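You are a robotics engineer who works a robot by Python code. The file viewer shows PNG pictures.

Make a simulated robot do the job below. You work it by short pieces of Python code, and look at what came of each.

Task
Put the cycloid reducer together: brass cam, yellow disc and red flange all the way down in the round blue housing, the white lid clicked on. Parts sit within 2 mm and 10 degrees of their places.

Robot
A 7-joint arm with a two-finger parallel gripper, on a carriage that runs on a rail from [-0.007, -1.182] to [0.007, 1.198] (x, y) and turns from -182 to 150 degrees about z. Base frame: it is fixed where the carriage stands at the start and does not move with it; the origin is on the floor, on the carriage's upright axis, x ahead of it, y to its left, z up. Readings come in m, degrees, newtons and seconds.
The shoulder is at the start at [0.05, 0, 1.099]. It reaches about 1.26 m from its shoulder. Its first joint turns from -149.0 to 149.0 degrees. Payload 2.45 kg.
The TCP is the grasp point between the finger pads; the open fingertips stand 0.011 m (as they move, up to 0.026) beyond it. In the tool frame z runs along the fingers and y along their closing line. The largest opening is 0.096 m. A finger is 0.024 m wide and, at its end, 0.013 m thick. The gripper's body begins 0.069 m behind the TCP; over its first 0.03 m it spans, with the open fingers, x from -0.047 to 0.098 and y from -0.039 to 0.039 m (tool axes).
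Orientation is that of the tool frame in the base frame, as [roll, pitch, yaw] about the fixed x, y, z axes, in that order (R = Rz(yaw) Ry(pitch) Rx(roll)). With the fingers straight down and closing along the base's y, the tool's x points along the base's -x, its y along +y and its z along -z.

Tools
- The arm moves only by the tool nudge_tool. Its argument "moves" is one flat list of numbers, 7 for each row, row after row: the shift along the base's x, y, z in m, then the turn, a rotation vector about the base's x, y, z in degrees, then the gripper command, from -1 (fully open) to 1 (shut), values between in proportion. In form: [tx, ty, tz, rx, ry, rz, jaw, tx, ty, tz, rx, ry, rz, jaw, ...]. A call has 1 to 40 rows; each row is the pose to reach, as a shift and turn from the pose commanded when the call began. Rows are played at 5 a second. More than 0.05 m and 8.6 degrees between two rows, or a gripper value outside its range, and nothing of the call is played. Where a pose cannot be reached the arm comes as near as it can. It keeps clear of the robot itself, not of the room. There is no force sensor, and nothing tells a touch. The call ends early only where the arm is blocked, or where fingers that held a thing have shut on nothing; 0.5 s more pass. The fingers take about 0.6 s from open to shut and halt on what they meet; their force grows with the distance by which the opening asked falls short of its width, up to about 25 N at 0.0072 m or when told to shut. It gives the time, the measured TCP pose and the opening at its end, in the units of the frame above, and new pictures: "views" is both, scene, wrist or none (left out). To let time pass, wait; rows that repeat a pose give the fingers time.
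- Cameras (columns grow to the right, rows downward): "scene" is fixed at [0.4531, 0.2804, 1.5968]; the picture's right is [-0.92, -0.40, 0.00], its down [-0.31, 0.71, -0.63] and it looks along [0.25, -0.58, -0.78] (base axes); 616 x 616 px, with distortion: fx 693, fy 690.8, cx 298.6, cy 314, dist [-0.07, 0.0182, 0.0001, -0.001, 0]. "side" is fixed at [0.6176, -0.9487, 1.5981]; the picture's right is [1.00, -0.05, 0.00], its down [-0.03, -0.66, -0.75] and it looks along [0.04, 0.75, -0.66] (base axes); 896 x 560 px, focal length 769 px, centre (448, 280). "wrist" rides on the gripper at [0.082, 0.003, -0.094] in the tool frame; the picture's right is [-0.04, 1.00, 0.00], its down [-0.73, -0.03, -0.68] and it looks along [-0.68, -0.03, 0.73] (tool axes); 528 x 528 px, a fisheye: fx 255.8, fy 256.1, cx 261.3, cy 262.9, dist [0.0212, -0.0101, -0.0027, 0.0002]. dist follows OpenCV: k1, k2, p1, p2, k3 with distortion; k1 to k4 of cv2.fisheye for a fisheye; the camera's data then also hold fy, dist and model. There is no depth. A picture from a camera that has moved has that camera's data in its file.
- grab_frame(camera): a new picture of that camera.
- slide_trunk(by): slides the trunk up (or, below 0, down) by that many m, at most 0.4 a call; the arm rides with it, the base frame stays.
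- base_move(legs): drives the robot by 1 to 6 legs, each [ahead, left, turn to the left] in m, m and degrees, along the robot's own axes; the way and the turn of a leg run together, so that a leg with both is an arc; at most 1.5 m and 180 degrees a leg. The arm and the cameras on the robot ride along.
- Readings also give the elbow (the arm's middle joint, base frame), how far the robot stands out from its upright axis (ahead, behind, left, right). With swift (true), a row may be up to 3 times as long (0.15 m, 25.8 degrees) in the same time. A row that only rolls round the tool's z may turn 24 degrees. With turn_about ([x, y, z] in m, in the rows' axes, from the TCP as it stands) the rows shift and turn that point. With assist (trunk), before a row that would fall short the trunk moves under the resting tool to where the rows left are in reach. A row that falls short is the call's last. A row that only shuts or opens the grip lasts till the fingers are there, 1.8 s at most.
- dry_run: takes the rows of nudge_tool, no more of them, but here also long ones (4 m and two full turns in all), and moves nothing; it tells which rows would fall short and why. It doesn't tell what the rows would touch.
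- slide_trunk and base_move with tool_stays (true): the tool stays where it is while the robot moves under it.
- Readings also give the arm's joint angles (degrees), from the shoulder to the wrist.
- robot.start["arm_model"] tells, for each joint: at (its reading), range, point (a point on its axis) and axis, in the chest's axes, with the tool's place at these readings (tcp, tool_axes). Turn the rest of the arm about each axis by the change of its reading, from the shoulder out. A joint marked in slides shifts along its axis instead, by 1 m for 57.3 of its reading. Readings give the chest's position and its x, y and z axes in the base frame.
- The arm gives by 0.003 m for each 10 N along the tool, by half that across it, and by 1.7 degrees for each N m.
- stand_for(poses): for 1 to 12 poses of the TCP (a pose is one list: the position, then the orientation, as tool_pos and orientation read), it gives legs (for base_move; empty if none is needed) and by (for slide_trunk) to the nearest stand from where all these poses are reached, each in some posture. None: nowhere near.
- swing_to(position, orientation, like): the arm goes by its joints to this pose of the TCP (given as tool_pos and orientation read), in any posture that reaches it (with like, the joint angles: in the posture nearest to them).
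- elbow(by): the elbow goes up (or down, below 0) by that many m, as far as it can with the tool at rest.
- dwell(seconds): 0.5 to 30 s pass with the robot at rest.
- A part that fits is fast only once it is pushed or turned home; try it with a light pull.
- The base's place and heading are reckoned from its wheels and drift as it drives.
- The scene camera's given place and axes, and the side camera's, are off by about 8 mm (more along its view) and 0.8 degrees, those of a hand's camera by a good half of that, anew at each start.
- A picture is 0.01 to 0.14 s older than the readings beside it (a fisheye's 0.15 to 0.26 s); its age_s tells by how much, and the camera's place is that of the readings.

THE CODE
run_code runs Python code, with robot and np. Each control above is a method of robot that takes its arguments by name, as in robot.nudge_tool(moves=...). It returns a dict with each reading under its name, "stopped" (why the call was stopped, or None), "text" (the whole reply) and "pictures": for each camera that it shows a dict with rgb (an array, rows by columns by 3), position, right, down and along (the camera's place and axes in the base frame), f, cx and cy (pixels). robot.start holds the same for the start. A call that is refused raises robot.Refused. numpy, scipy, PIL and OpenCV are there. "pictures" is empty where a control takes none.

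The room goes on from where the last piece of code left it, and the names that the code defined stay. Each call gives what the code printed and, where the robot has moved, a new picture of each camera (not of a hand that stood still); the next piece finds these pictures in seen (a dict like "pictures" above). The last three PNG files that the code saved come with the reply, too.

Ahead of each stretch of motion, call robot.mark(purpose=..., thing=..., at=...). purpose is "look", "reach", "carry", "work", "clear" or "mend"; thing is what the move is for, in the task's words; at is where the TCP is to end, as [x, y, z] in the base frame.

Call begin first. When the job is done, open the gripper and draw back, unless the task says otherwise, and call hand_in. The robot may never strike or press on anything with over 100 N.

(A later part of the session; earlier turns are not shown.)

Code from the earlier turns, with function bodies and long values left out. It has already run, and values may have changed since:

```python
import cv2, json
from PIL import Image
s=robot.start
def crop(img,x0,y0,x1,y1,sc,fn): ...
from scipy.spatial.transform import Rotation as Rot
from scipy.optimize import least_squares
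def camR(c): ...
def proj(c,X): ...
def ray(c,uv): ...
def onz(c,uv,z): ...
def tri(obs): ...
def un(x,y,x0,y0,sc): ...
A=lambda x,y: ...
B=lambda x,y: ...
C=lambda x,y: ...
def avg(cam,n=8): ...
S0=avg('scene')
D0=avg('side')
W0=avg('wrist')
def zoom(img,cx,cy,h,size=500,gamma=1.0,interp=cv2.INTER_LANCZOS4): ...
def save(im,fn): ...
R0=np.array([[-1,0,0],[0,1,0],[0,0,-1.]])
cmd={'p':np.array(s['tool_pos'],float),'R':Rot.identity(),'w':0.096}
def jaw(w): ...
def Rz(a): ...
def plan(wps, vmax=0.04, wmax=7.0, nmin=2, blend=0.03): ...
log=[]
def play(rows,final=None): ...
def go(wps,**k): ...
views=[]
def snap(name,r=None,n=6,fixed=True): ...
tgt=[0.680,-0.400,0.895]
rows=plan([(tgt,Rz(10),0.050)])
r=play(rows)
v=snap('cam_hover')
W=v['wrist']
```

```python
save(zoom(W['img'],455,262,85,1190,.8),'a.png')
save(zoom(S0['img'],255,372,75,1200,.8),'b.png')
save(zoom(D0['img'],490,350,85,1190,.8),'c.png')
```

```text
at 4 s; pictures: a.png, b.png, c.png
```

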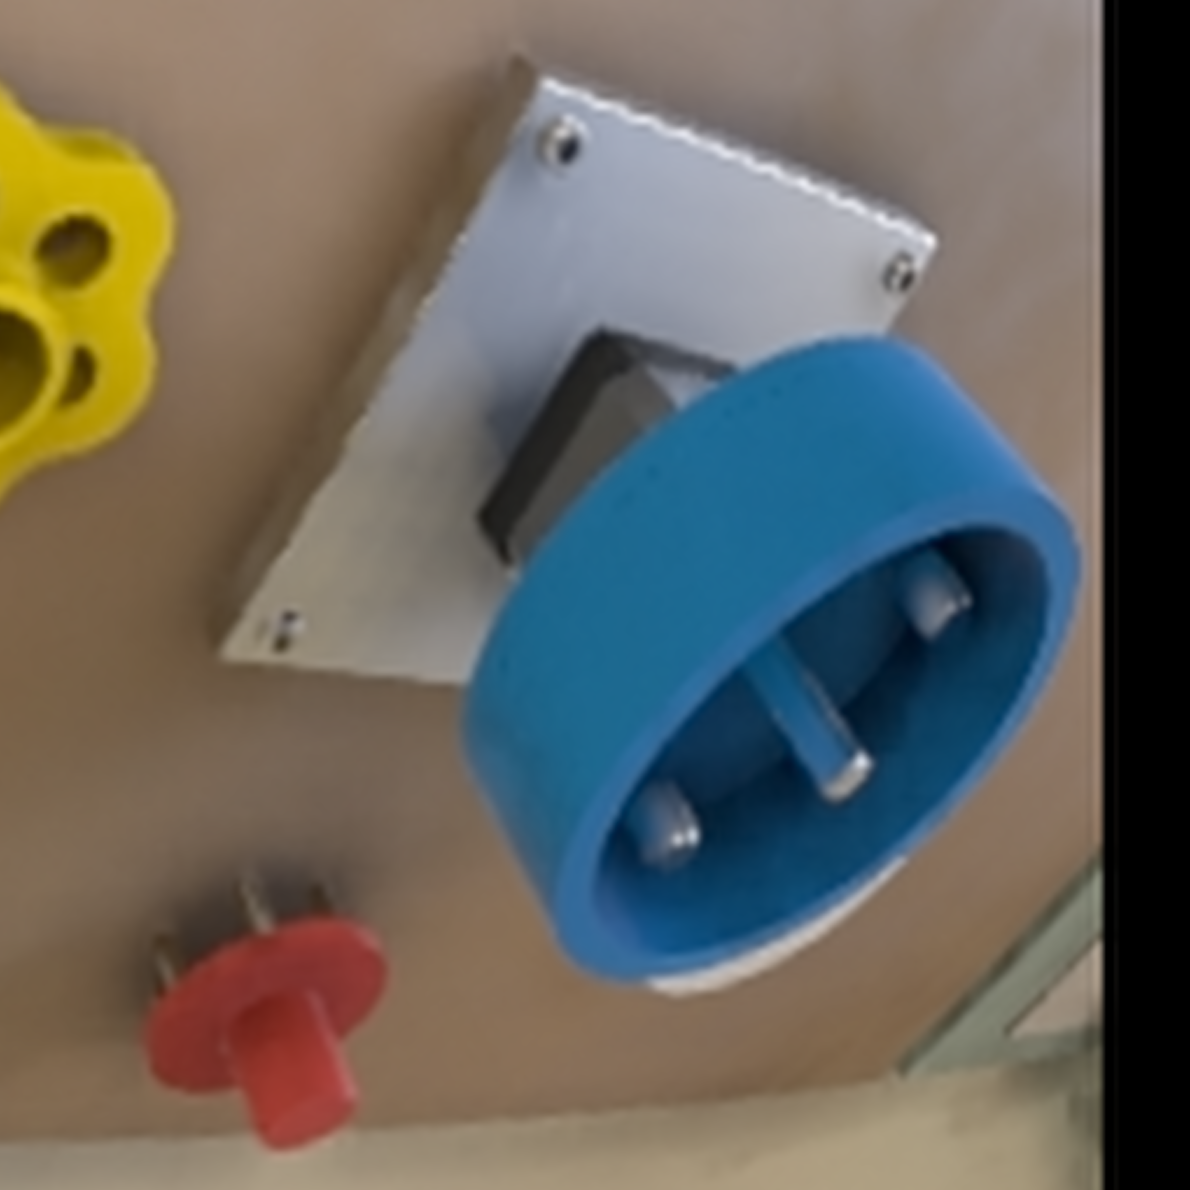

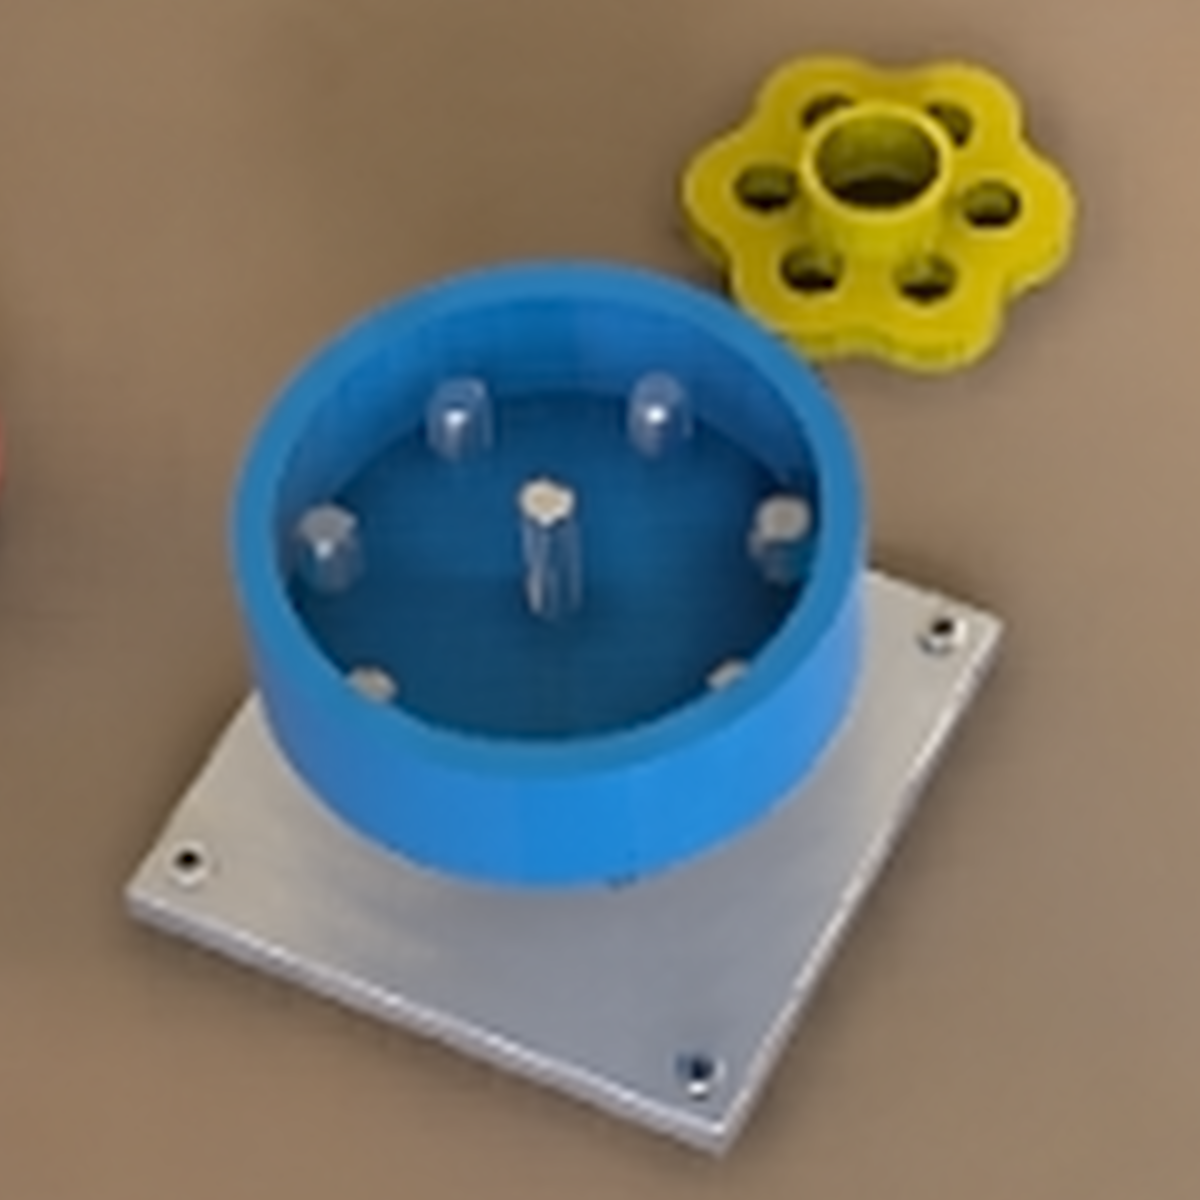

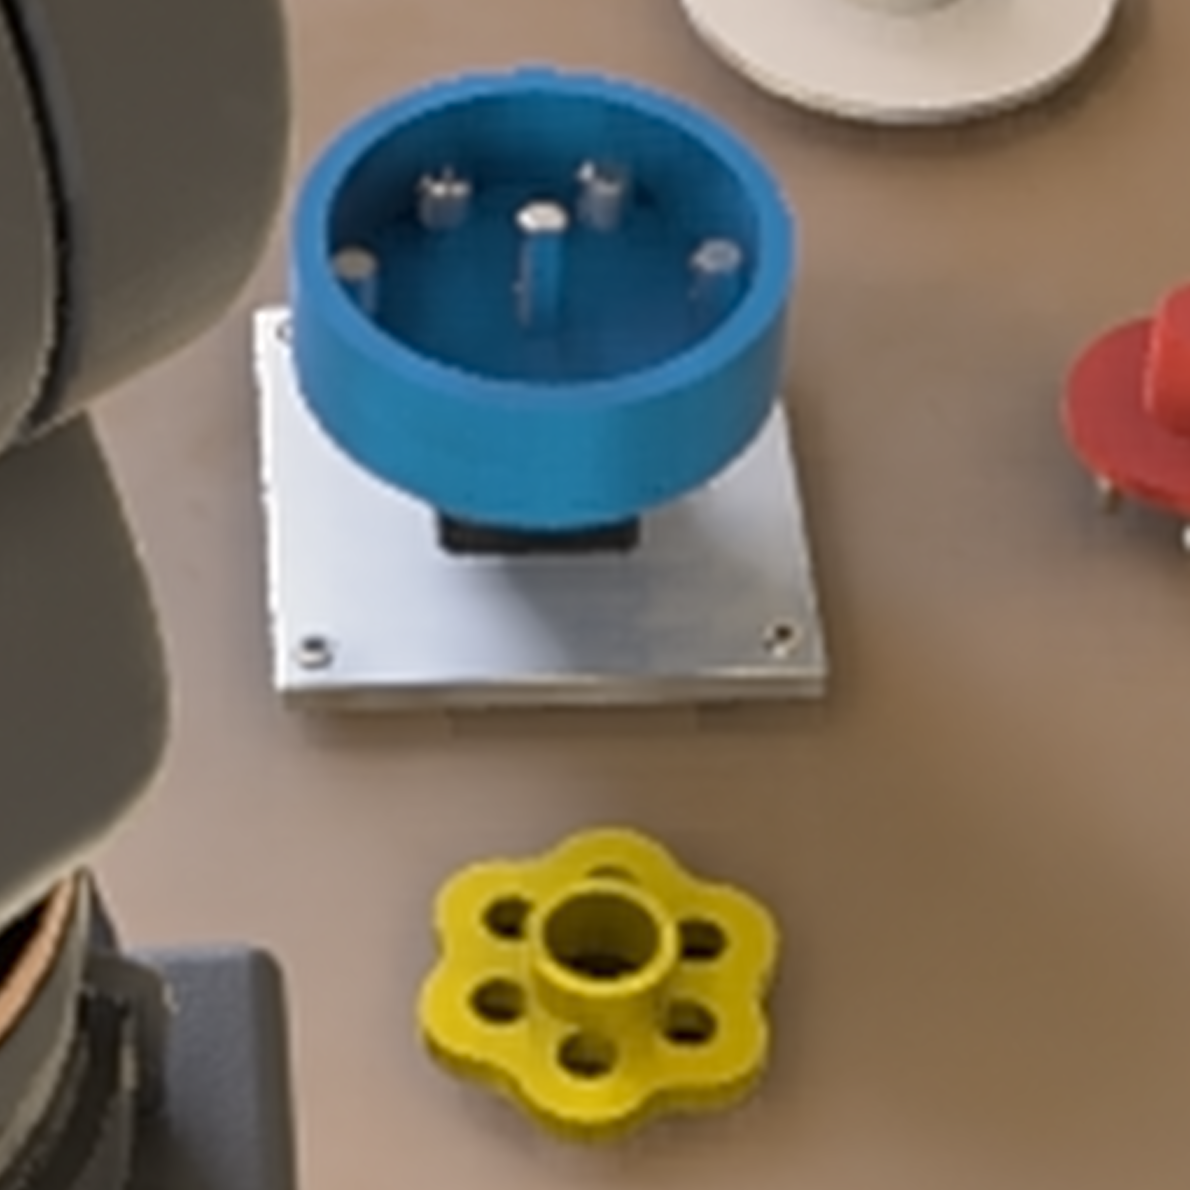

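```python
from scipy.ndimage import map_coordinates
def orth(M):
    u,_,vt=np.linalg.svd(M); return u@vt
RcT=orth(camR(W0)@R0)   # camera axes (rows) in tool axes
pcT=np.array([0.082,0.003,-0.094])
par={}; pri={}
def addp(n,val,sig=None,mean=None):
    par[n]=np.atleast_1d(np.array(val,float)).copy()
    sg=np.broadcast_to(np.array(1.0 if sig is None else sig,float),par[n].shape).copy()
    pri[n]=(par[n].copy() if mean is None else np.atleast_1d(np.array(mean,float)),sg)
D2=np.pi/180
for c in('scene','side'): addp(c,np.zeros(6),[.008]*3+[.8*D2]*3)
addp('he',np.zeros(6),[.004]*3+[.45*D2]*3)
def rod(x): return cv2.Rodrigues(np.array(x,float))[0]
def toolnom(i):
    vv=views[i]
    if 'tn' not in vv:
        c=vv['wrist']; Rt=orth(camR(c)).T@RcT; vv['tn']=(c['position']-Rt@pcT,Rt)
    return vv['tn']
def tool(p,i):
    t,Rt=toolnom(i); d=p.get('v%d'%i,np.zeros(6)); return t+d[:3],rod(d[3:])@Rt
def getcam(p,i,name):
    c=views[i][name]; o={k:c[k] for k in c if k in('f','fy','cx','cy','dist','model')}
    if name=='wrist':
        t,Rt=tool(p,i); d=p['he']; pos=t+Rt@(pcT+d[:3]); M=(Rt@rod(d[3:])@RcT.T).T
    else:
        if 'Ro' not in c: c['Ro']=orth(camR(c))
        d=p[name]; pos=c['position']+d[:3]; M=(rod(d[3:])@c['Ro'].T).T
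    o.update(position=pos,right=M[0],down=M[1],along=M[2]); return o
def addview(i): addp('v%d'%i,np.zeros(6),[.0005]*3+[.1*D2]*3)
addview(0);addview(1)
def Z(x,y,cx,cy,h,size): sc=size/(2*h); return (cx+(x-(size-1)/2)/sc,cy+(y-(size-1)/2)/sc)
def pol(c,r,a,z): 
    a=np.atleast_1d(a); return np.c_[c[0]+r*np.cos(a),c[1]+r*np.sin(a),np.zeros(len(a))+z]
addp('H',[.710,-.165]); addp('Hz',.872); addp('shz',.877); addp('cam',[.682,-.405]); addp('camz',.812)
addp('disc',[.711,-.295]); addp('hubz',.814); addp('discz',.80); addp('holeC',.02); addp('disca',20*D2)
addp('fl',[.848,-.16]); addp('flz',.84); addp('lid',[.808,0]); addp('lidhz',.816)
addp('scr',[.067,0,.804]); addp('pl',[.078,.801])
addp('T0',[.56,-.56]); addp('T1',[.9,-.56]); addp('Tz',.79)
pobs=[]
def po(i,c,f,uv,sig=.5): pobs.append((i,c,f,np.array(uv,float),sig))
f_shaft=lambda p:np.r_[p['H'],p['shz']]; f_cam=lambda p:np.r_[p['cam'],p['camz']]; f_hub=lambda p:np.r_[p['disc'],p['hubz']]
f_fl=lambda p:np.r_[p['fl'],p['flz']]; f_lid=lambda p:np.r_[p['lid'],p['lidhz']]
f_scr=lambda a:(lambda p:pol(p['H'],p['scr'][0],p['scr'][1]+a*D2,p['scr'][2])[0])
f_pl=lambda a:(lambda p:pol(p['H'],p['pl'][0],p['scr'][1]+a*D2,p['pl'][1])[0])
f_hole=lambda k:(lambda p:pol(p['disc'],p['holeC'][0],p['disca'][0]+k*60*D2,p['discz'][0])[0])
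Sz=lambda x,y:Z(x,y,255,372,75,1200); Dz=lambda x,y:Z(x,y,490,350,85,1190); Wz=lambda x,y:Z(x,y,455,262,85,1190); Wd=lambda x,y:Z(x,y,361,220,44,700); W0z=lambda x,y:un(x,y,380,140,7)
for f,uv in [(f_shaft,Sz(546,500)),(f_cam,Z(246,197,337,276,14,500)),(f_hub,Sz(877,158)),(f_fl,Z(310,155,160,357,26,700)),(f_lid,C(264,694)),(f_scr(225),Sz(942,627)),(f_scr(135),Sz(699,1069)),(f_scr(45),Sz(188,859)),(f_pl(225),Sz(1003,622)),(f_pl(45),Sz(125,893)),(f_hole(0),Sz(765,186)),(f_hole(1),Sz(810,270)),(f_hole(2),Sz(923,278)),(f_hole(3),Sz(991,203))]: po(0,'scene',f,uv)
for f,uv in [(f_shaft,Dz(542,218)),(f_cam,Z(252,195,475,473,14,500)),(f_hub,Dz(602,936)),(f_fl,Z(378,147,576,325,26,700)),(f_lid,B(457,101)),(f_scr(225),Dz(314,646)),(f_scr(315),Dz(782,633)),(f_pl(225),Dz(277,686)),(f_pl(315),Dz(828,672)),(f_pl(135),Dz(252,310)),(f_hole(0),Dz(697,940)),(f_hole(5),Dz(688,1022)),(f_hole(4),Dz(587,1053)),(f_hole(3),Dz(499,1000))]: po(0,'side',f,uv)
for f,uv in [(f_shaft,Wz(848,776)),(f_cam,Z(343,395,248,180,22,700)),(f_hub,Wd(385,433)),(f_fl,Wz(310,1118)),(f_scr(225),Wz(567,146)),(f_scr(135),Wz(903,277)),(f_scr(315),Wz(285,632)),(f_pl(225),Wz(543,83)),(f_pl(315),Wz(220,658)),(f_pl(135),Wz(938,241)),(f_hole(3),Wd(365,235)),(f_hole(4),Wd(214,331)),(f_hole(5),Wd(212,477)),(f_hole(2),Wd(505,292))]: po(1,'wrist',f,uv)
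for f,uv in [(f_shaft,W0z(799,463)),(f_cam,W0z(173,226)),(f_hub,W0z(427,338)),(f_fl,W0z(601,716)),(f_scr(225),W0z(632,219)),(f_scr(135),W0z(791,251)),(f_lid,W0z(846,601)),(f_hole(3),W0z(413,266)),(f_hole(4),W0z(370,307)),(f_hole(5),W0z(366,363)),(f_hole(2),W0z(456,284))]: po(0,'wrist',f,uv)
for i,c,a,b in [(0,'scene',(432,249),(236,189)),(1,'wrist',(97,39),(146,325)),(0,'wrist',(349,107),(336,257))]:
    po(i,c,lambda p:np.r_[p['T0'],p['Tz']],a,2); po(i,c,lambda p:np.r_[p['T1'],p['Tz']],b,2)
# finger pads in the wrist view (tool frame)
addp('pad',[.011,.037],[.001,.01]); addp('g1',[.049,.024],[.001,.003])
def f_pad(i,sx,sy,top):
    def f(p):
        t,Rt=tool(p,i); g=p['g%d'%i]; return t+Rt@np.array([sx*p['pad'][0],sy*g[0]/2,g[1]-top*p['pad'][1]])
    return f
Fz=lambda x,y:Z(x,y,255,265,110,1100)
for a,uv in [((1,-1,0),(308,268)),((-1,-1,0),(345,432)),((1,-1,1),(216,534)),((-1,-1,1),(277,698)),((1,1,0),(756,250)),((-1,1,0),(745,415)),((1,1,1),(832,500)),((-1,1,1),(813,679))]: po(1,'wrist',f_pad(1,*a),Fz(*uv))
eobs={}; extra=[]
def resid(p,names,detail=False,useviews=None):
    out=[];cache={}
    def gc(i,c):
        k=(i if c=='wrist' else 0,c)
        if k not in cache: cache[k]=getcam(p,k[0],c)
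        return cache[k]
    for i,c,f,uv,sig in pobs:
        if useviews is None or i in useviews: out.append(((proj(gc(i,c),f(p))[0]-uv)/sig))
    for key,e in eobs.items():
        if len(e['t']) and (useviews is None or e['i'] in useviews): out.append(((proj(gc(e['i'],e['c']),e['f'](p,e['t']))-e['uv'])*e['n']).sum(1)/e['sig'])
    if detail: return out
    o=np.concatenate(out); o=np.sign(o)*np.sqrt(2*2.25*(np.sqrt(1+o*o/2.25)-1))
    return np.concatenate([o]+[(p[n]-pri[n][0])/pri[n][1] for n in names]+[np.atleast_1d(f(p)) for f in extra])
sd={}
def solve(names=None,useviews=None,nfev=15):
    names=names or list(par); sz=[len(par[n]) for n in names]; ix=np.r_[0,np.cumsum(sz)]
    x0=np.concatenate([par[n] for n in names])
    def unp(x):
        p=dict(par); x=x0+(x-1)*1e-3
        for k,n in enumerate(names): p[n]=x[ix[k]:ix[k+1]]
        return p
    res=least_squares(lambda x:resid(unp(x),names,useviews=useviews),np.ones(len(x0)),method='lm',diff_step=1e-4,max_nfev=nfev*(len(x0)+1),ftol=1e-5)
    par.update(unp(res.x)); cov=np.linalg.pinv(res.jac.T@res.jac); e=np.sqrt(np.diag(cov))*1e-3
    for k,n in enumerate(names): sd[n]=e[ix[k]:ix[k+1]]
    return res.cost*2,len(res.fun)
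def show(names=None):
    for n in names or par: print(n,(par[n]*1e3).round(2),'+-',(sd.get(n,0*par[n])*1e3).round(2))
np.set_printoptions(suppress=True,linewidth=170)
print(solve()); show()
print([ (o[0],o[1][:2],tuple((r_*o[4]).round(1))) for o,r_ in zip(pobs,resid(par,[],True)) if np.abs(r_).max()>1.5])
```

```text
(np.float64(87.0947739269876), 197)
scene [ 0.24 -4.97 -3.93 -4.36  5.05  5.44] +- [4.81 5.57 5.02 4.78 5.24 4.12]
side [ 4.61 -6.7  -3.42  1.82 -3.47 -1.28] +- [4.65 3.83 5.74 4.78 4.93 3.94]
he [ -3.37   4.11  -0.84 -11.51   3.42   6.08] +- [1.34 0.4  2.62 2.32 3.26 3.12]
v0 [-0.01 -0.02  0.04  0.53 -0.26 -0.39] +- [0.49 0.49 0.49 1.52 1.64 1.53]
v1 [-0.01  0.06 -0.01 -0.32 -0.14  0.15] +- [0.48 0.49 0.49 1.6  1.65 1.59]
H [ 713.09 -166.44] +- [1.83 1.51]
Hz [872.] +- [1000.]
shz [874.8] +- [2.96]
cam [ 685.81 -406.77] +- [1.66 0.69]
camz [810.02] +- [3.14]
disc [ 715.26 -297.48] +- [1.73 0.95]
hubz [810.74] +- [3.13]
discz [800.83] +- [3.13]
holeC [20.73] +- [0.22]
disca [323.82] +- [10.56]
fl [ 852.02 -162.81] +- [2.33 1.72]
flz [838.31] +- [3.16]
lid [811.42  -4.22] +- [2.49 2.4 ]
lidhz [812.91] +- [3.49]
scr [ 66.59  -6.87 802.96] +- [0.44 4.81 3.16]
pl [ 77.94 800.43] +- [0.49 3.17]
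T0 [ 570.34 -535.08] +- [2.15 2.27]
T1 [ 924.84 -534.42] +- [4.45 3.48]
Tz [794.] +- [4.11]
pad [10.92 41.29] +- [0.22 0.79]
g1 [49.5  23.44] +- [0.82 2.44]
[(1, 'wr', (np.float64(-0.1), np.float64(-1.1))), (0, 'wr', (np.float64(-4.5), np.float64(-0.4))), (1, 'wr', (np.float64(-1.0), np.float64(0.6))), (1, 'wr', (np.float64(-1.9), np.float64(-0.2))), (1, 'wr', (np.float64(1.7), np.float64(-1.1))), (1, 'wr', (np.float64(1.8), np.float64(-0.5))), (1, 'wr', (np.float64(2.6), np.float64(-0.7))), (1, 'wr', (np.float64(-0.8), np.float64(0.5))), (1, 'wr', (np.float64(-1.1), np.float64(0.4)))]
at 4 s; pictures: none, as the robot has not moved
```

```python
curves={}
def circ(cn,zn,rn,off=None):
    def f(p,t): 
        c=p[cn] if isinstance(cn,str) else cn(p)
        return pol(c,p[rn][0],t,p[zn][0])
    return f
def addcurve(key,i,c,f,t0=0,t1=360,sig=.35,mask=None,thr=6,deg=True,rng=None):
    k=D2 if deg else 1
    curves[(key,i,c)]=dict(i=i,c=c,f=f,t0=t0*k,t1=t1*k,sig=sig,mask=mask,thr=thr,rng=rng)
def measure(keys=None,rng=2.0,step=2.0):
    for key in keys or curves:
        cu=curves[key]; cam=getcam(par,cu['i'],cu['c']); img=views[cu['i']][cu['c']]['img']
        rg=min(rng,cu['rng'] or rng)
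        tt=np.linspace(cu['t0'],cu['t1'],400); uv=proj(cam,cu['f'](par,tt)); L=np.r_[0,np.cumsum(np.linalg.norm(np.diff(uv,axis=0),axis=1))]
        n=int(np.clip(L[-1]/step,4,90)); t=np.interp((np.arange(n)+.5)/n*L[-1],L,tt)
        uv=proj(cam,cu['f'](par,t)); tg=proj(cam,cu['f'](par,t+1e-4))-uv; tg/=np.linalg.norm(tg,axis=1)[:,None]; nr=np.c_[tg[:,1],-tg[:,0]]
        ss=np.arange(-rg-.75,rg+.76,.25)
        prof=0
        for o in(-.7,0,.7):
            q=uv[:,None]+nr[:,None]*ss[None,:,None]+tg[:,None]*o
            prof=prof+np.stack([map_coordinates(img[...,ch],[q[...,1],q[...,0]],order=1,mode='nearest') for ch in range(3)],-1)/3
        g=prof[:,4:]-prof[:,:-4]; sg=ss[2:-2]
        y=g@np.array([.3,.59,.11]); gm=np.sqrt(y**2+.25*((g-y[...,None])**2).sum(-1))
        gm=np.apply_along_axis(lambda a:np.convolve(np.r_[a[0],a,a[-1]],[.25,.5,.25],'valid'),1,gm)
        j=gm.argmax(1); ok=(j>0)&(j<len(sg)-1)&(gm.max(1)>cu['thr']); j=np.clip(j,1,len(sg)-2); ar=np.arange(n)
        a,b,c_=gm[ar,j-1],gm[ar,j],gm[ar,j+1]; d=sg[j]+.25*np.clip(.5*(a-c_)/np.minimum(a-2*b+c_,-1e-6),-1,1)
        m=uv+nr*d[:,None]
        ok&=(m[:,0]>3)&(m[:,1]>3)&(m[:,0]<img.shape[1]-4)&(m[:,1]<img.shape[0]-4)
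        if cu['mask'] is not None:
            mk=cu['mask']; ok&=~mk[np.clip(m[:,1].round().astype(int),0,mk.shape[0]-1),np.clip(m[:,0].round().astype(int),0,mk.shape[1]-1)]
        eobs[key]=dict(i=cu['i'],c=cu['c'],f=cu['f'],t=t[ok],uv=m[ok],n=nr[ok],sig=cu['sig'])
def overlay(i,c,cx,cy,h,size=900,gamma=.8,more=[],dots=True,base=True):
    im=zoom(views[i][c]['img'],cx,cy,h,size,gamma).copy(); sc=size/(2*h); cam=getcam(par,i,c)
    T=lambda uv:np.round(((uv-[cx,cy])*sc+(size-1)/2)*16).astype(np.int32)
    for key,cu in curves.items():
        if base and cu['i']==i and cu['c']==c:
            cv2.polylines(im,[T(proj(cam,cu['f'](par,np.linspace(cu['t0'],cu['t1'],120))))],False,(0,255,0),1,cv2.LINE_AA,4)
            if key in eobs and dots:
                for q in T(eobs[key]['uv']): cv2.circle(im,tuple(int(x) for x in q),28,(255,0,255),-1,cv2.LINE_AA,4)
    for X in more:
        X=np.atleast_2d(X); q=T(proj(cam,X))
        if len(X)==1: cv2.circle(im,tuple(int(x) for x in q[0]),48,(255,0,0),-1,cv2.LINE_AA,4)
        else: cv2.polylines(im,[q],False,(255,40,40),1,cv2.LINE_AA,4)
    return im
def estats(keys=None):
    for key in keys or eobs:
        e=eobs[key]
        if len(e['t'])==0: print(key,'none'); continue
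        r_=((proj(getcam(par,e['i'],e['c']),e['f'](par,e['t']))-e['uv'])*e['n']).sum(1); print(key,len(r_),'mean %.2f sd %.2f'%(r_.mean(),r_.std()))
# pads taper
addp('pad',[.011,.04,.012,0.],[.001,.01,.002,.001])
def f_pad(i,sx,sy,top):
    def f(p):
        t,Rt=tool(p,i); g=p['g%d'%i]; return t+Rt@np.array([sx*p['pad'][2 if top else 0],sy*(g[0]/2+top*p['pad'][3]),g[1]-top*p['pad'][1]])
    return f
del pobs[-8:]
for a,uv in [((1,-1,0),(308,268)),((-1,-1,0),(345,432)),((1,-1,1),(216,534)),((-1,-1,1),(277,698)),((1,1,0),(756,250)),((-1,1,0),(745,415)),((1,1,1),(832,500)),((-1,1,1),(813,679))]: po(1,'wrist',f_pad(1,*a),Fz(*uv))
addp('Hz',.870); addp('Hro',.0505); addp('Hri',.0435); addp('Hzb',.840); addp('camr',.011); addp('hubri',.0118); addp('hubro',.014); addp('holer',.0054)
addp('flpz',.815); addp('flpr',.027); addp('lidr',.0505); addp('lidz',.803); addp('lidri',.012)
c_Ho=circ('H','Hz','Hro'); c_Hi=circ('H','Hz','Hri'); c_Hb=circ('H','Hzb','Hro'); c_hubi=circ('disc','hubz','hubri')
c_hole=lambda k:circ(f_hole(k),'discz','holer')
def az(i,c,n): d=getcam(par,i,c)['position'][:2]-(par[n] if isinstance(n,str) else n[:2]); return np.degrees(np.arctan2(d[1],d[0]))
for i,c,hs in[(0,'scene',(0,1,2,3)),(0,'side',(0,5,4,3)),(0,'wrist',(2,3,4,5)),(1,'wrist',(2,3,4,5))]:
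    a=az(i,c,'H')
    addcurve('Hi',i,c,c_Hi); addcurve('Ho',i,c,c_Ho,a+95,a+265); addcurve('Hb',i,c,c_Hb,a-70,a+70)
    addcurve('hubi',i,c,c_hubi)
    for k in hs: addcurve('hole%d'%k,i,c,c_hole(k))
    a=az(i,c,'fl'); addcurve('flp1',i,c,circ('fl','flpz','flpr'),a+90,a+145); addcurve('flp2',i,c,circ('fl','flpz','flpr'),a+215,a+270)
for c in('scene','side'):
    a=az(0,c,'lid'); addcurve('lid',0,c,circ('lid','lidz','lidr'),a+80,a+280)
for rg in(3,1.5):
    measure(rng=rg); print(solve())
show(); estats()
save(overlay(0,'scene',215,385,135,1200),'a.png'); save(overlay(0,'side',520,345,110,1100),'b.png'); save(overlay(1,'wrist',425,262,105,1100),'c.png')
```

```text
(np.float64(1528.7466118486354), 1185)
(np.float64(498.09053439999695), 1201)
scene [ -3.56 -12.63  -5.45  -0.7    0.98   6.11] +- [2.69 2.89 3.05 2.11 1.64 3.09]
side [ 3.33 -6.12 -1.81  1.4  -4.28  0.5 ] +- [2.5  1.81 3.27 2.01 1.63 2.95]
he [ -1.04   4.5   -2.54 -10.59   1.19   6.07] +- [1.36 0.32 2.51 1.46 1.75 2.59]
v0 [-0.18 -0.04  0.02  0.23 -0.45  1.17] +- [0.48 0.48 0.48 1.35 1.49 1.35]
v1 [ 0.19  0.12  0.01 -0.5   0.62 -1.01] +- [0.48 0.48 0.48 1.32 1.47 1.44]
H [ 710.95 -168.3 ] +- [1.69 1.01]
Hz [873.98] +- [2.66]
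shz [877.55] +- [2.69]
cam [ 684.01 -406.86] +- [1.55 0.6 ]
camz [812.02] +- [2.81]
disc [ 713.23 -298.14] +- [1.58 0.71]
hubz [813.6] +- [2.73]
discz [803.53] +- [2.74]
holeC [20.54] +- [0.08]
disca [325.69] +- [3.96]
fl [ 849.22 -164.3 ] +- [1.9  1.15]
flz [841.42] +- [2.76]
lid [808.54  -6.63] +- [2.06 1.5 ]
lidhz [816.86] +- [2.86]
scr [ 66.21  -7.97 806.08] +- [0.32 4.07 2.76]
pl [ 77.47 803.64] +- [0.35 2.76]
T0 [ 568.71 -534.8 ] +- [2.06 2.23]
T1 [ 922.8  -534.65] +- [4.22 3.43]
Tz [795.92] +- [3.97]
pad [11.41 41.96 11.11  1.56] +- [0.26 0.75 0.26 0.21]
g1 [48.73 24.42] +- [0.79 2.39]
Hro [49.59] +- [0.15]
Hri [43.22] +- [0.13]
Hzb [841.84] +- [2.69]
camr [11.] +- [1000.]
hubri [11.16] +- [0.06]
hubro [14.] +- [1000.]
holer [5.57] +- [0.04]
flpz [817.11] +- [2.76]
flpr [26.55] +- [0.2]
lidr [50.] +- [0.18]
lidz [806.2] +- [2.81]
lidri [12.] +- [1000.]
('Hi', 0, 'scene') 86 mean -0.04 sd 0.23
('Ho', 0, 'scene') 52 mean 0.13 sd 0.25
('Hb', 0, 'scene') 44 mean 0.00 sd 0.17
('hubi', 0, 'scene') 18 mean 0.09 sd 0.34
('hole0', 0, 'scene') 10 mean 0.22 sd 0.26
('hole1', 0, 'scene') 10 mean 0.14 sd 0.17
('hole2', 0, 'scene') 10 mean 0.03 sd 0.10
('hole3', 0, 'scene') 9 mean 0.00 sd 0.10
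('flp1', 0, 'scene') 7 mean -0.03 sd 0.13
('flp2', 0, 'scene') 7 mean -0.03 sd 0.05
('Hi', 0, 'side') 82 mean 0.01 sd 0.14
('Ho', 0, 'side') 44 mean -0.01 sd 0.17
('Hb', 0, 'side') 37 mean 0.04 sd 0.28
('hubi', 0, 'side') 23 mean -0.13 sd 0.10
('hole0', 0, 'side') 11 mean -0.36 sd 0.30
('hole5', 0, 'side') 11 mean -0.20 sd 0.22
('hole4', 0, 'side') 12 mean -0.01 sd 0.11
('hole3', 0, 'side') 11 mean -0.16 sd 0.19
('flp1', 0, 'side') 6 mean 0.07 sd 0.08
('flp2', 0, 'side') 6 mean -0.05 sd 0.07
('Hi', 0, 'wrist') 40 mean 0.25 sd 0.54
('Ho', 0, 'wrist') 22 mean -0.48 sd 0.59
('Hb', 0, 'wrist') 20 mean 0.04 sd 0.29
('hubi', 0, 'wrist') 12 mean -0.21 sd 0.52
('hole2', 0, 'wrist') 6 mean -0.22 sd 0.15
('hole3', 0, 'wrist') 6 mean -0.30 sd 0.31
('hole4', 0, 'wrist') 6 mean -0.19 sd 0.11
('hole5', 0, 'wrist') 6 mean -0.37 sd 0.24
('flp1', 0, 'wrist') 4 mean -0.16 sd 0.11
('flp2', 0, 'wrist') 4 mean 0.02 sd 0.06
('Hi', 1, 'wrist') 74 mean 0.03 sd 0.20
('Ho', 1, 'wrist') 32 mean -0.09 sd 0.36
('Hb', 1, 'wrist') 46 mean -0.04 sd 0.22
('hubi', 1, 'wrist') 32 mean 0.07 sd 0.11
('hole2', 1, 'wrist') 16 mean -0.01 sd 0.24
('hole3', 1, 'wrist') 17 mean 0.14 sd 0.15
('hole4', 1, 'wrist') 17 mean 0.13 sd 0.13
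('hole5', 1, 'wrist') 16 mean 0.07 sd 0.39
('flp1', 1, 'wrist') 5 mean 0.09 sd 0.11
('flp2', 1, 'wrist') 5 mean 0.04 sd 0.08
('lid', 0, 'scene') 65 mean -0.01 sd 0.10
('lid', 0, 'side') 43 mean 0.03 sd 0.15
at 4 s; pictures: a.png, b.png, c.png
```

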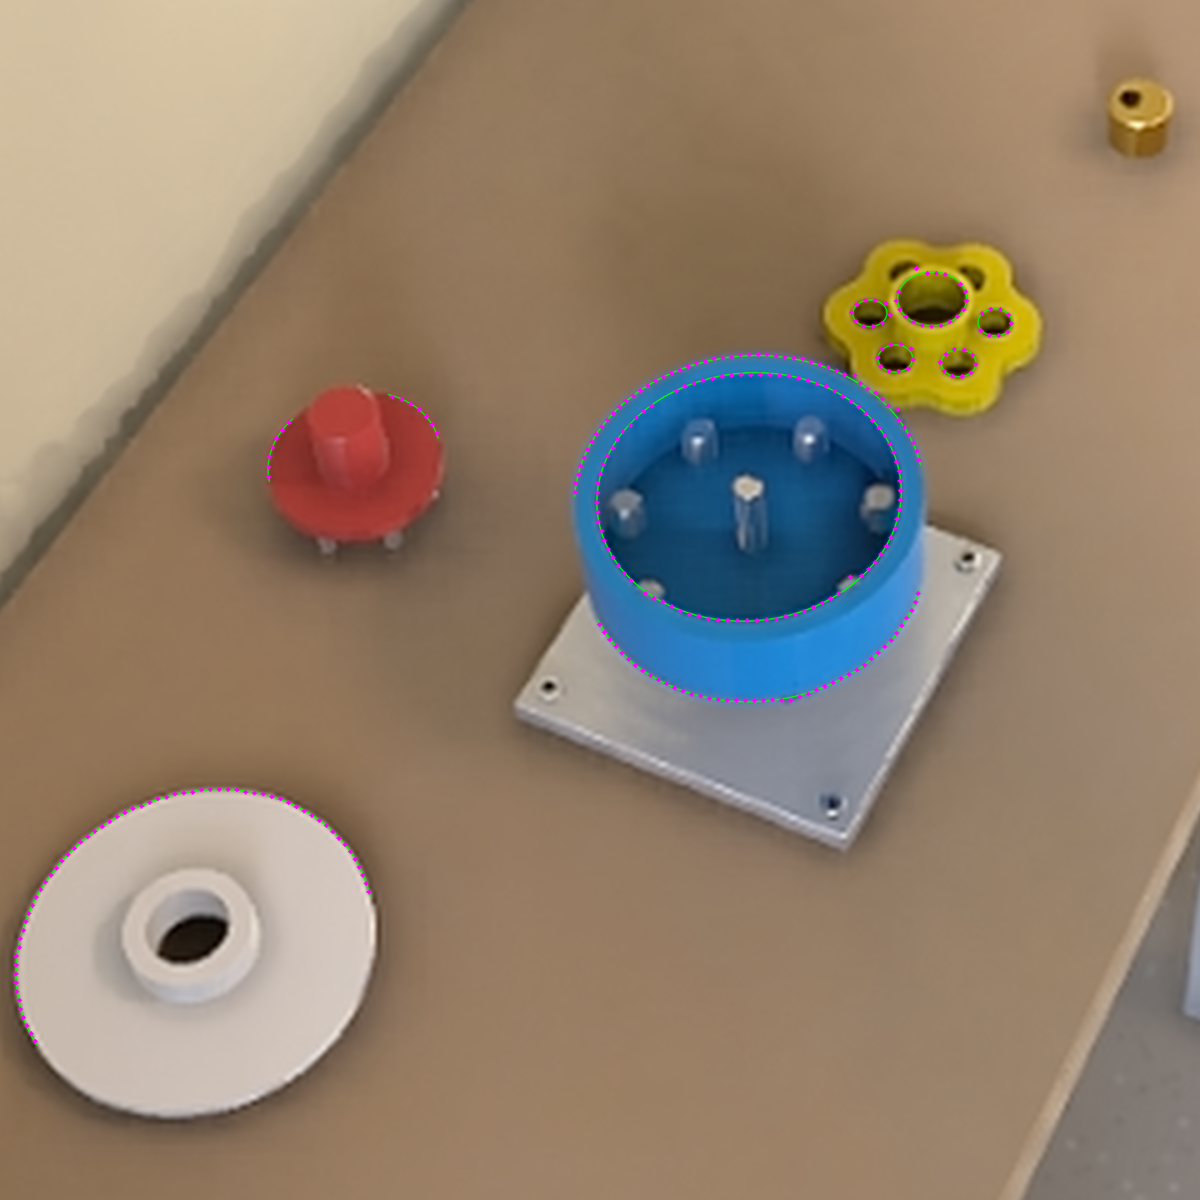

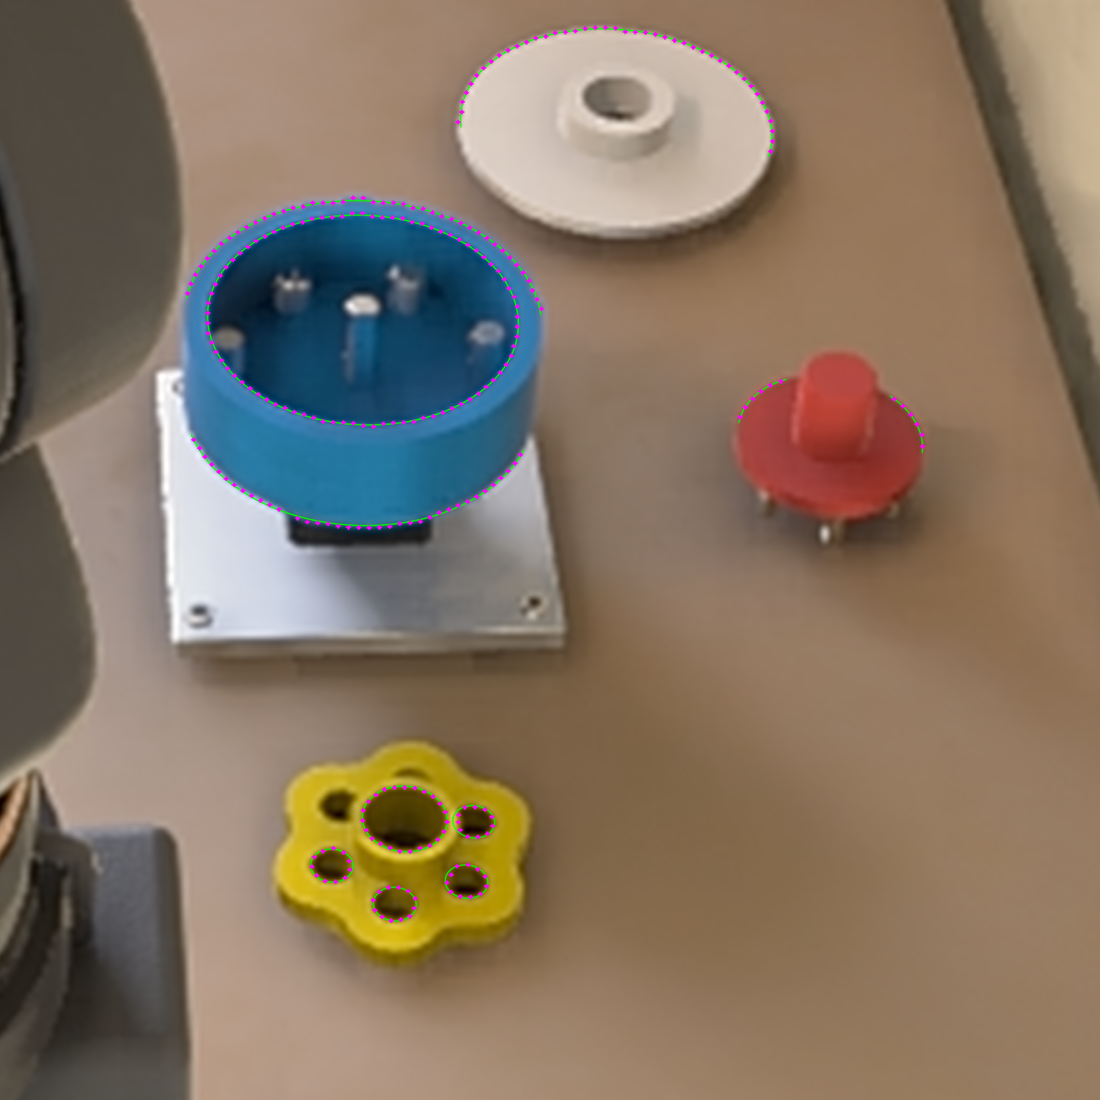

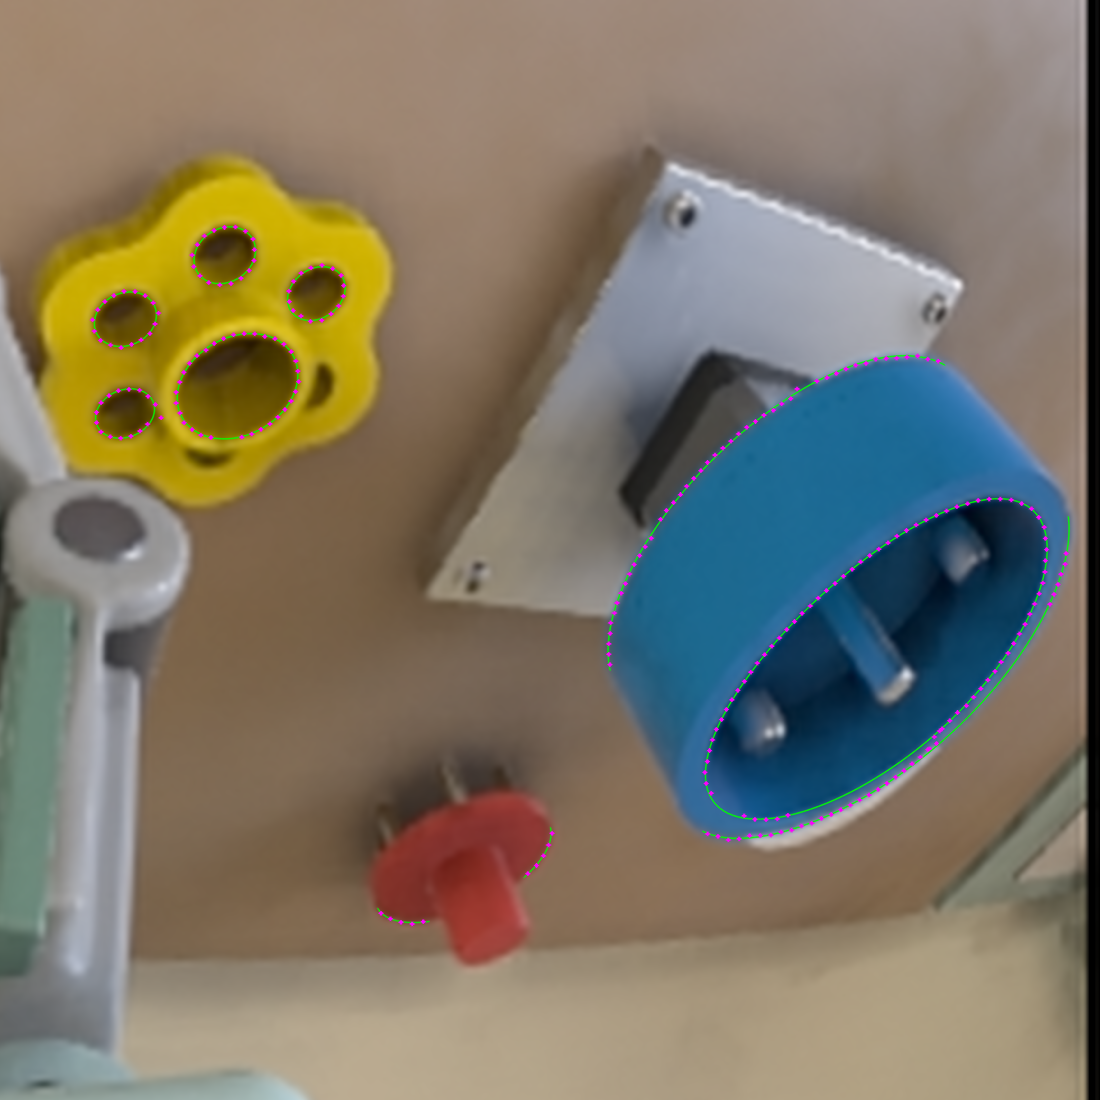

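```python
addp('camr',.0108); addp('cama',190*D2); addp('ecc',.003); addp('Dr',.0042); addp('Df',.0025); addp('tz',.795); addp('camrt',.010)
def dshape(c,a,r,fl,z,t):
    # D outline, flat facing direction a, t is angle from that direction
    rr=np.minimum(r,fl/np.maximum(np.cos(t),1e-3)); return np.c_[c[0]+rr*np.cos(a+t),c[1]+rr*np.sin(a+t),0*t+z]
def c_D(p,t):
    a=p['cama'][0]; return dshape(p['cam']-p['ecc'][0]*np.array([np.cos(a),np.sin(a)]),a,p['Dr'][0],p['Df'][0],p['camz'][0],t)
c_camo=lambda p,t:pol(p['cam'],p['camr'][0],t,p['camz'][0]-.0005)
c_camb=lambda p,t:pol(p['cam'],p['camr'][0],t,p['tz'][0]+.0005)
for i,c in[(1,'wrist'),(0,'scene'),(0,'side')]:
    a=az(i,c,'cam')
    addcurve('D',i,c,c_D,sig=.25 if i else .5); addcurve('camo',i,c,c_camo,a+80,a+280,thr=4); addcurve('camb',i,c,c_camb,a-70,a+70,thr=4)
ks=[k for k in curves if k[0] in('D','camo','camb')]
for rg in(2,1.5,1):
    measure(ks,rng=rg,step=1.2); print(solve(['cam','camz','camr','cama','ecc','Dr','Df','tz']))
show(['cam','camz','camr','cama','ecc','Dr','Df','tz']); print(par['cama']/D2); estats(ks)
save(np.hstack([overlay(1,'wrist',248,180,22,600),overlay(0,'scene',337,276,14,600),overlay(0,'side',475,473,14,600)]),'a.png')
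def ortho(i,c,ctr,z,h,size=700,gamma=.8):
    cam=getcam(par,i,c); g=(np.arange(size)-(size-1)/2)*2*h/size
    X,Y=np.meshgrid(ctr[0]+g,ctr[1]-g); uv=proj(cam,np.c_[X.ravel(),Y.ravel(),np.full(X.size,z)]).reshape(size,size,2).astype(np.float32)
    o=cv2.remap(views[i][c]['img'],uv[...,0],uv[...,1],cv2.INTER_LANCZOS4); return (255*(np.clip(o,0,255)/255)**gamma).astype(np.uint8)
save(ortho(1,'wrist',par['cam'],par['camz'][0],.014),'b.png')
t,Rt=tool(par,1)
def fingerbox(i,w,zt,sy,th=.013,hw=.012):
    t,Rt=tool(par,i); y0=sy*w/2;y1=sy*(w/2+th)
    return t+np.array([[hw,y0,zt],[-hw,y0,zt],[-hw,y1,zt],[hw,y1,zt],[hw,y0,zt],[hw,y0,zt-.04]])@Rt.T
m=[fingerbox(1,.049,par['g1'][1],sy) for sy in(-1,1)]
save(np.hstack([overlay(1,'scene',335,250,44,700,more=m),overlay(1,'side',480,445,50,700,more=m)]),'c.png')
```

```text
(np.float64(622.7796183283559), 1304)
(np.float64(579.8306206968615), 1302)
(np.float64(571.8750643870437), 1309)
cam [ 684.   -406.98] +- [0.06 0.05]
camz [812.75] +- [0.17]
camr [10.51] +- [0.06]
cama [3195.6] +- [21.08]
ecc [3.35] +- [0.11]
Dr [3.94] +- [0.05]
Df [2.87] +- [0.12]
tz [794.6] +- [0.22]
[183.09462056]
('D', 1, 'wrist') 25 mean 0.02 sd 0.15
('camo', 1, 'wrist') 37 mean 0.05 sd 0.25
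('camb', 1, 'wrist') 25 mean 0.06 sd 0.19
('D', 0, 'scene') 11 mean -0.08 sd 0.16
('camo', 0, 'scene') 12 mean -0.18 sd 0.18
('camb', 0, 'scene') 12 mean 0.10 sd 0.15
('D', 0, 'side') 15 mean -0.26 sd 0.29
('camo', 0, 'side') 23 mean -0.18 sd 0.40
('camb', 0, 'side') 16 mean -0.09 sd 0.23
at 4 s; pictures: a.png, b.png, c.png
```

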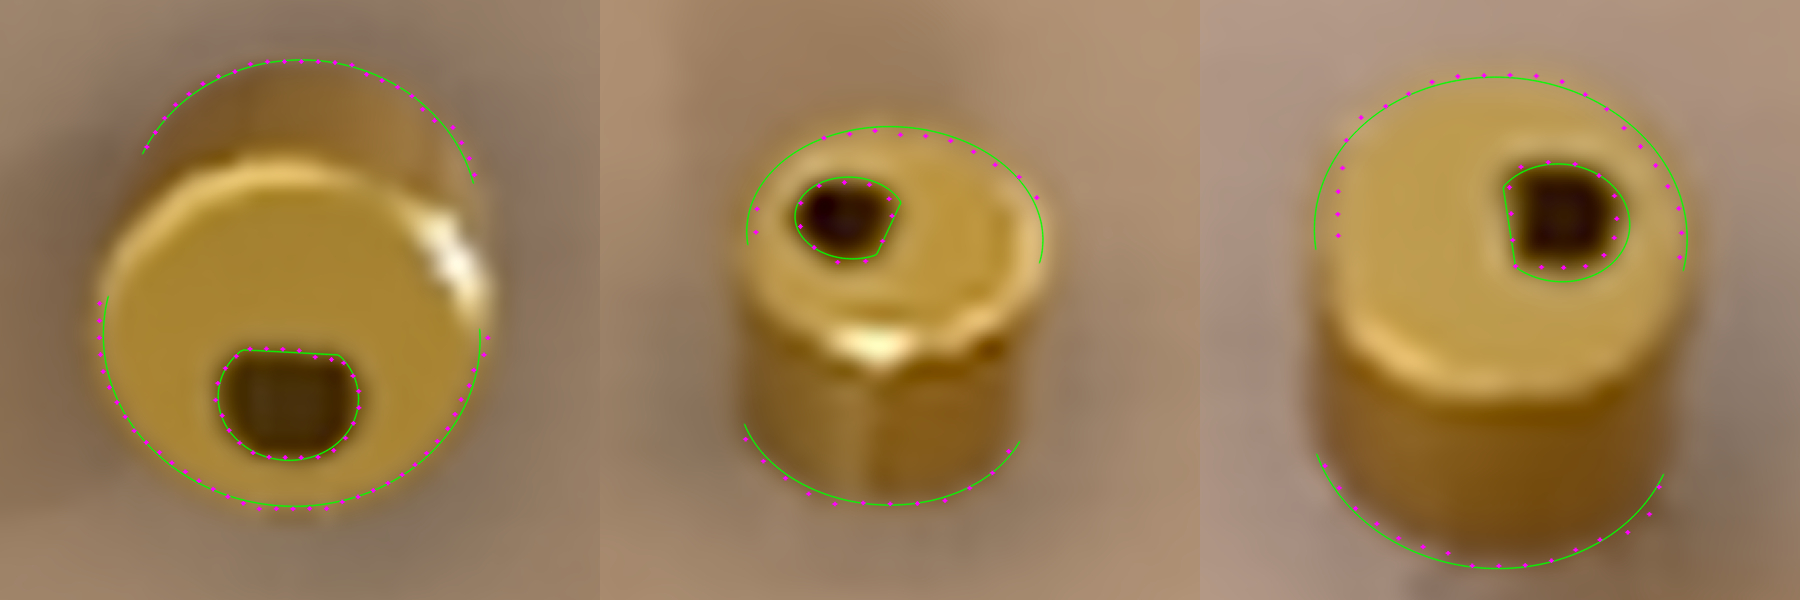

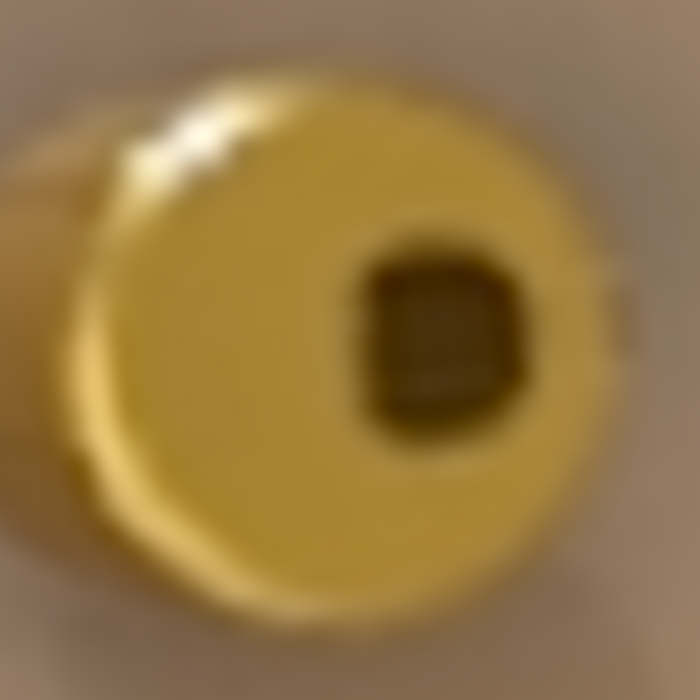

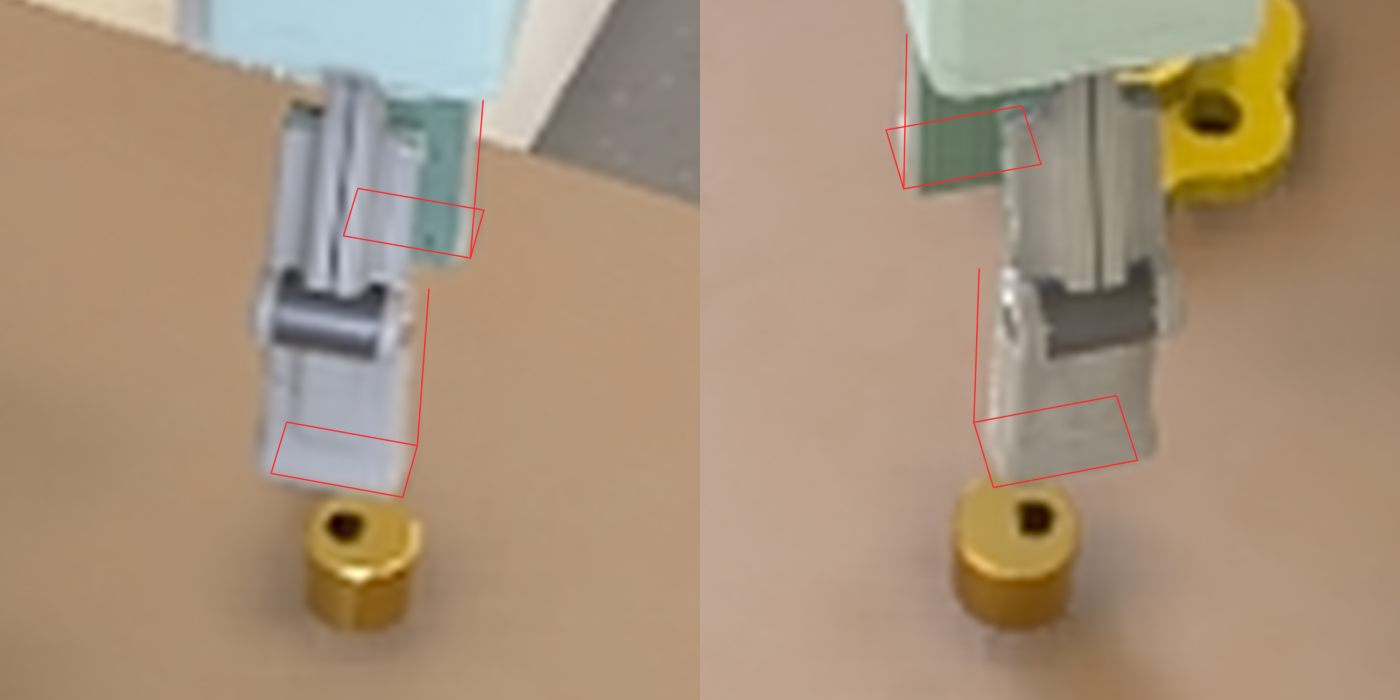

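```python
addp('fth',.0125,.001); pri['g1']=(np.array([.049,.024]),np.array([.001,.001]))
def f_tipmid(i,sy):
    def f(p):
        t,Rt=tool(p,i); g=p['g%d'%i]; return t+Rt@np.array([0,sy*(g[0]/2+p['fth'][0]),g[1]])
    return f
Sf=lambda x,y:Z(x,y,335,250,44,700); Df_=lambda x,y:Z(x-700,y,480,445,50,700)
po(1,'scene',f_tipmid(1,1),Sf(327,484),.4); po(1,'side',f_tipmid(1,-1),Df_(1083,470),.4)
po(1,'scene',f_pad(1,1,-1,0),Sf(459,266),.5); po(1,'side',f_pad(1,1,1,0),Df_(920,193),.5)
print(solve()); measure(rng=1.25); print(solve()); show(['scene','side','he','v0','v1','H','Hz','shz','cam','camz','camr','ecc','tz','pad','g1','fth','Hro']); print(par['cama']/D2)
print(toolnom(1)[0],tool(par,1)[0],cmd['p'],toolnom(0)[0])
```

```text
(np.float64(591.1839407678721), 1392)
(np.float64(461.1493814821508), 1323)
scene [ -4.85 -11.35  -3.55  -2.37   0.97   5.08] +- [2.43 2.64 2.49 1.82 1.58 2.97]
side [ 1.04 -6.41  0.1   1.89 -4.32 -0.24] +- [1.98 1.66 2.69 1.84 1.58 2.85]
he [  0.59   4.65  -4.88 -10.58   1.06   6.2 ] +- [0.48 0.29 1.12 1.42 1.73 2.52]
v0 [-0.18  0.01 -0.02 -0.12 -0.58  0.98] +- [0.48 0.48 0.48 1.33 1.48 1.33]
v1 [ 0.2   0.06  0.04 -0.15  0.78 -0.7 ] +- [0.47 0.48 0.48 1.3  1.47 1.43]
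H [ 709.25 -168.57] +- [0.95 0.93]
Hz [876.5] +- [1.21]
shz [880.07] +- [1.28]
cam [ 682.21 -407.2 ] +- [0.6 0.5]
camz [815.58] +- [1.23]
camr [10.46] +- [0.09]
ecc [3.3] +- [0.15]
tz [797.3] +- [1.26]
pad [11.58 42.56 11.34  1.71] +- [0.19 0.37 0.2  0.2 ]
g1 [49.45 24.25] +- [0.39 0.96]
fth [11.17] +- [0.63]
Hro [49.61] +- [0.14]
[184.09776017]
[ 0.68140141 -0.40194751  0.89528167] [ 0.68160117 -0.40188459  0.89532276] [ 0.68  -0.4    0.895] [ 0.5849 -0.7027  1.1677]
at 4 s; pictures: none, as the robot has not moved
```

```python
off=np.array([.0010,-.0012,.0005])
tgt=np.r_[par['cam'],0.8285]
robot.mark(purpose='reach',thing='brass cam',at=tgt.tolist())
r=go([(tgt-off+[0,0,.03],Rz(4),.042),(tgt-off,Rz(4),.038)],vmax=.02,blend=.012)
v=snap('cam_pre'); addview(2); print(toolnom(2)[0]-cmd['p'])
save(overlay(2,'wrist',255,250,90,1080,1,more=[c_camo(par,np.linspace(0,6.29,60)),c_D(par,np.linspace(0,6.29,60))]),'a.png')
m=[fingerbox(2,r['grip_width'],.0252,sy) for sy in(-1,1)]
save(np.hstack([overlay(2,'scene',335,280,44,700,more=m),overlay(2,'side',476,475,50,700,more=m)]),'c.png')
```

```text
rows 5 t 5.4 stopped None | cmd [ 0.6812 -0.406   0.828 ] [0. 0. 4.] | read [0.6826, -0.403, 0.8296] [179.8, -0.2, -175.9] err mm [1.4 3.  1.6] [0.19 0.21 0.1 ] w 0.0402
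[0.00195678 0.00177712 0.00210786]
at 5 s; pictures: scene, wrist, side, a.png, c.png
```

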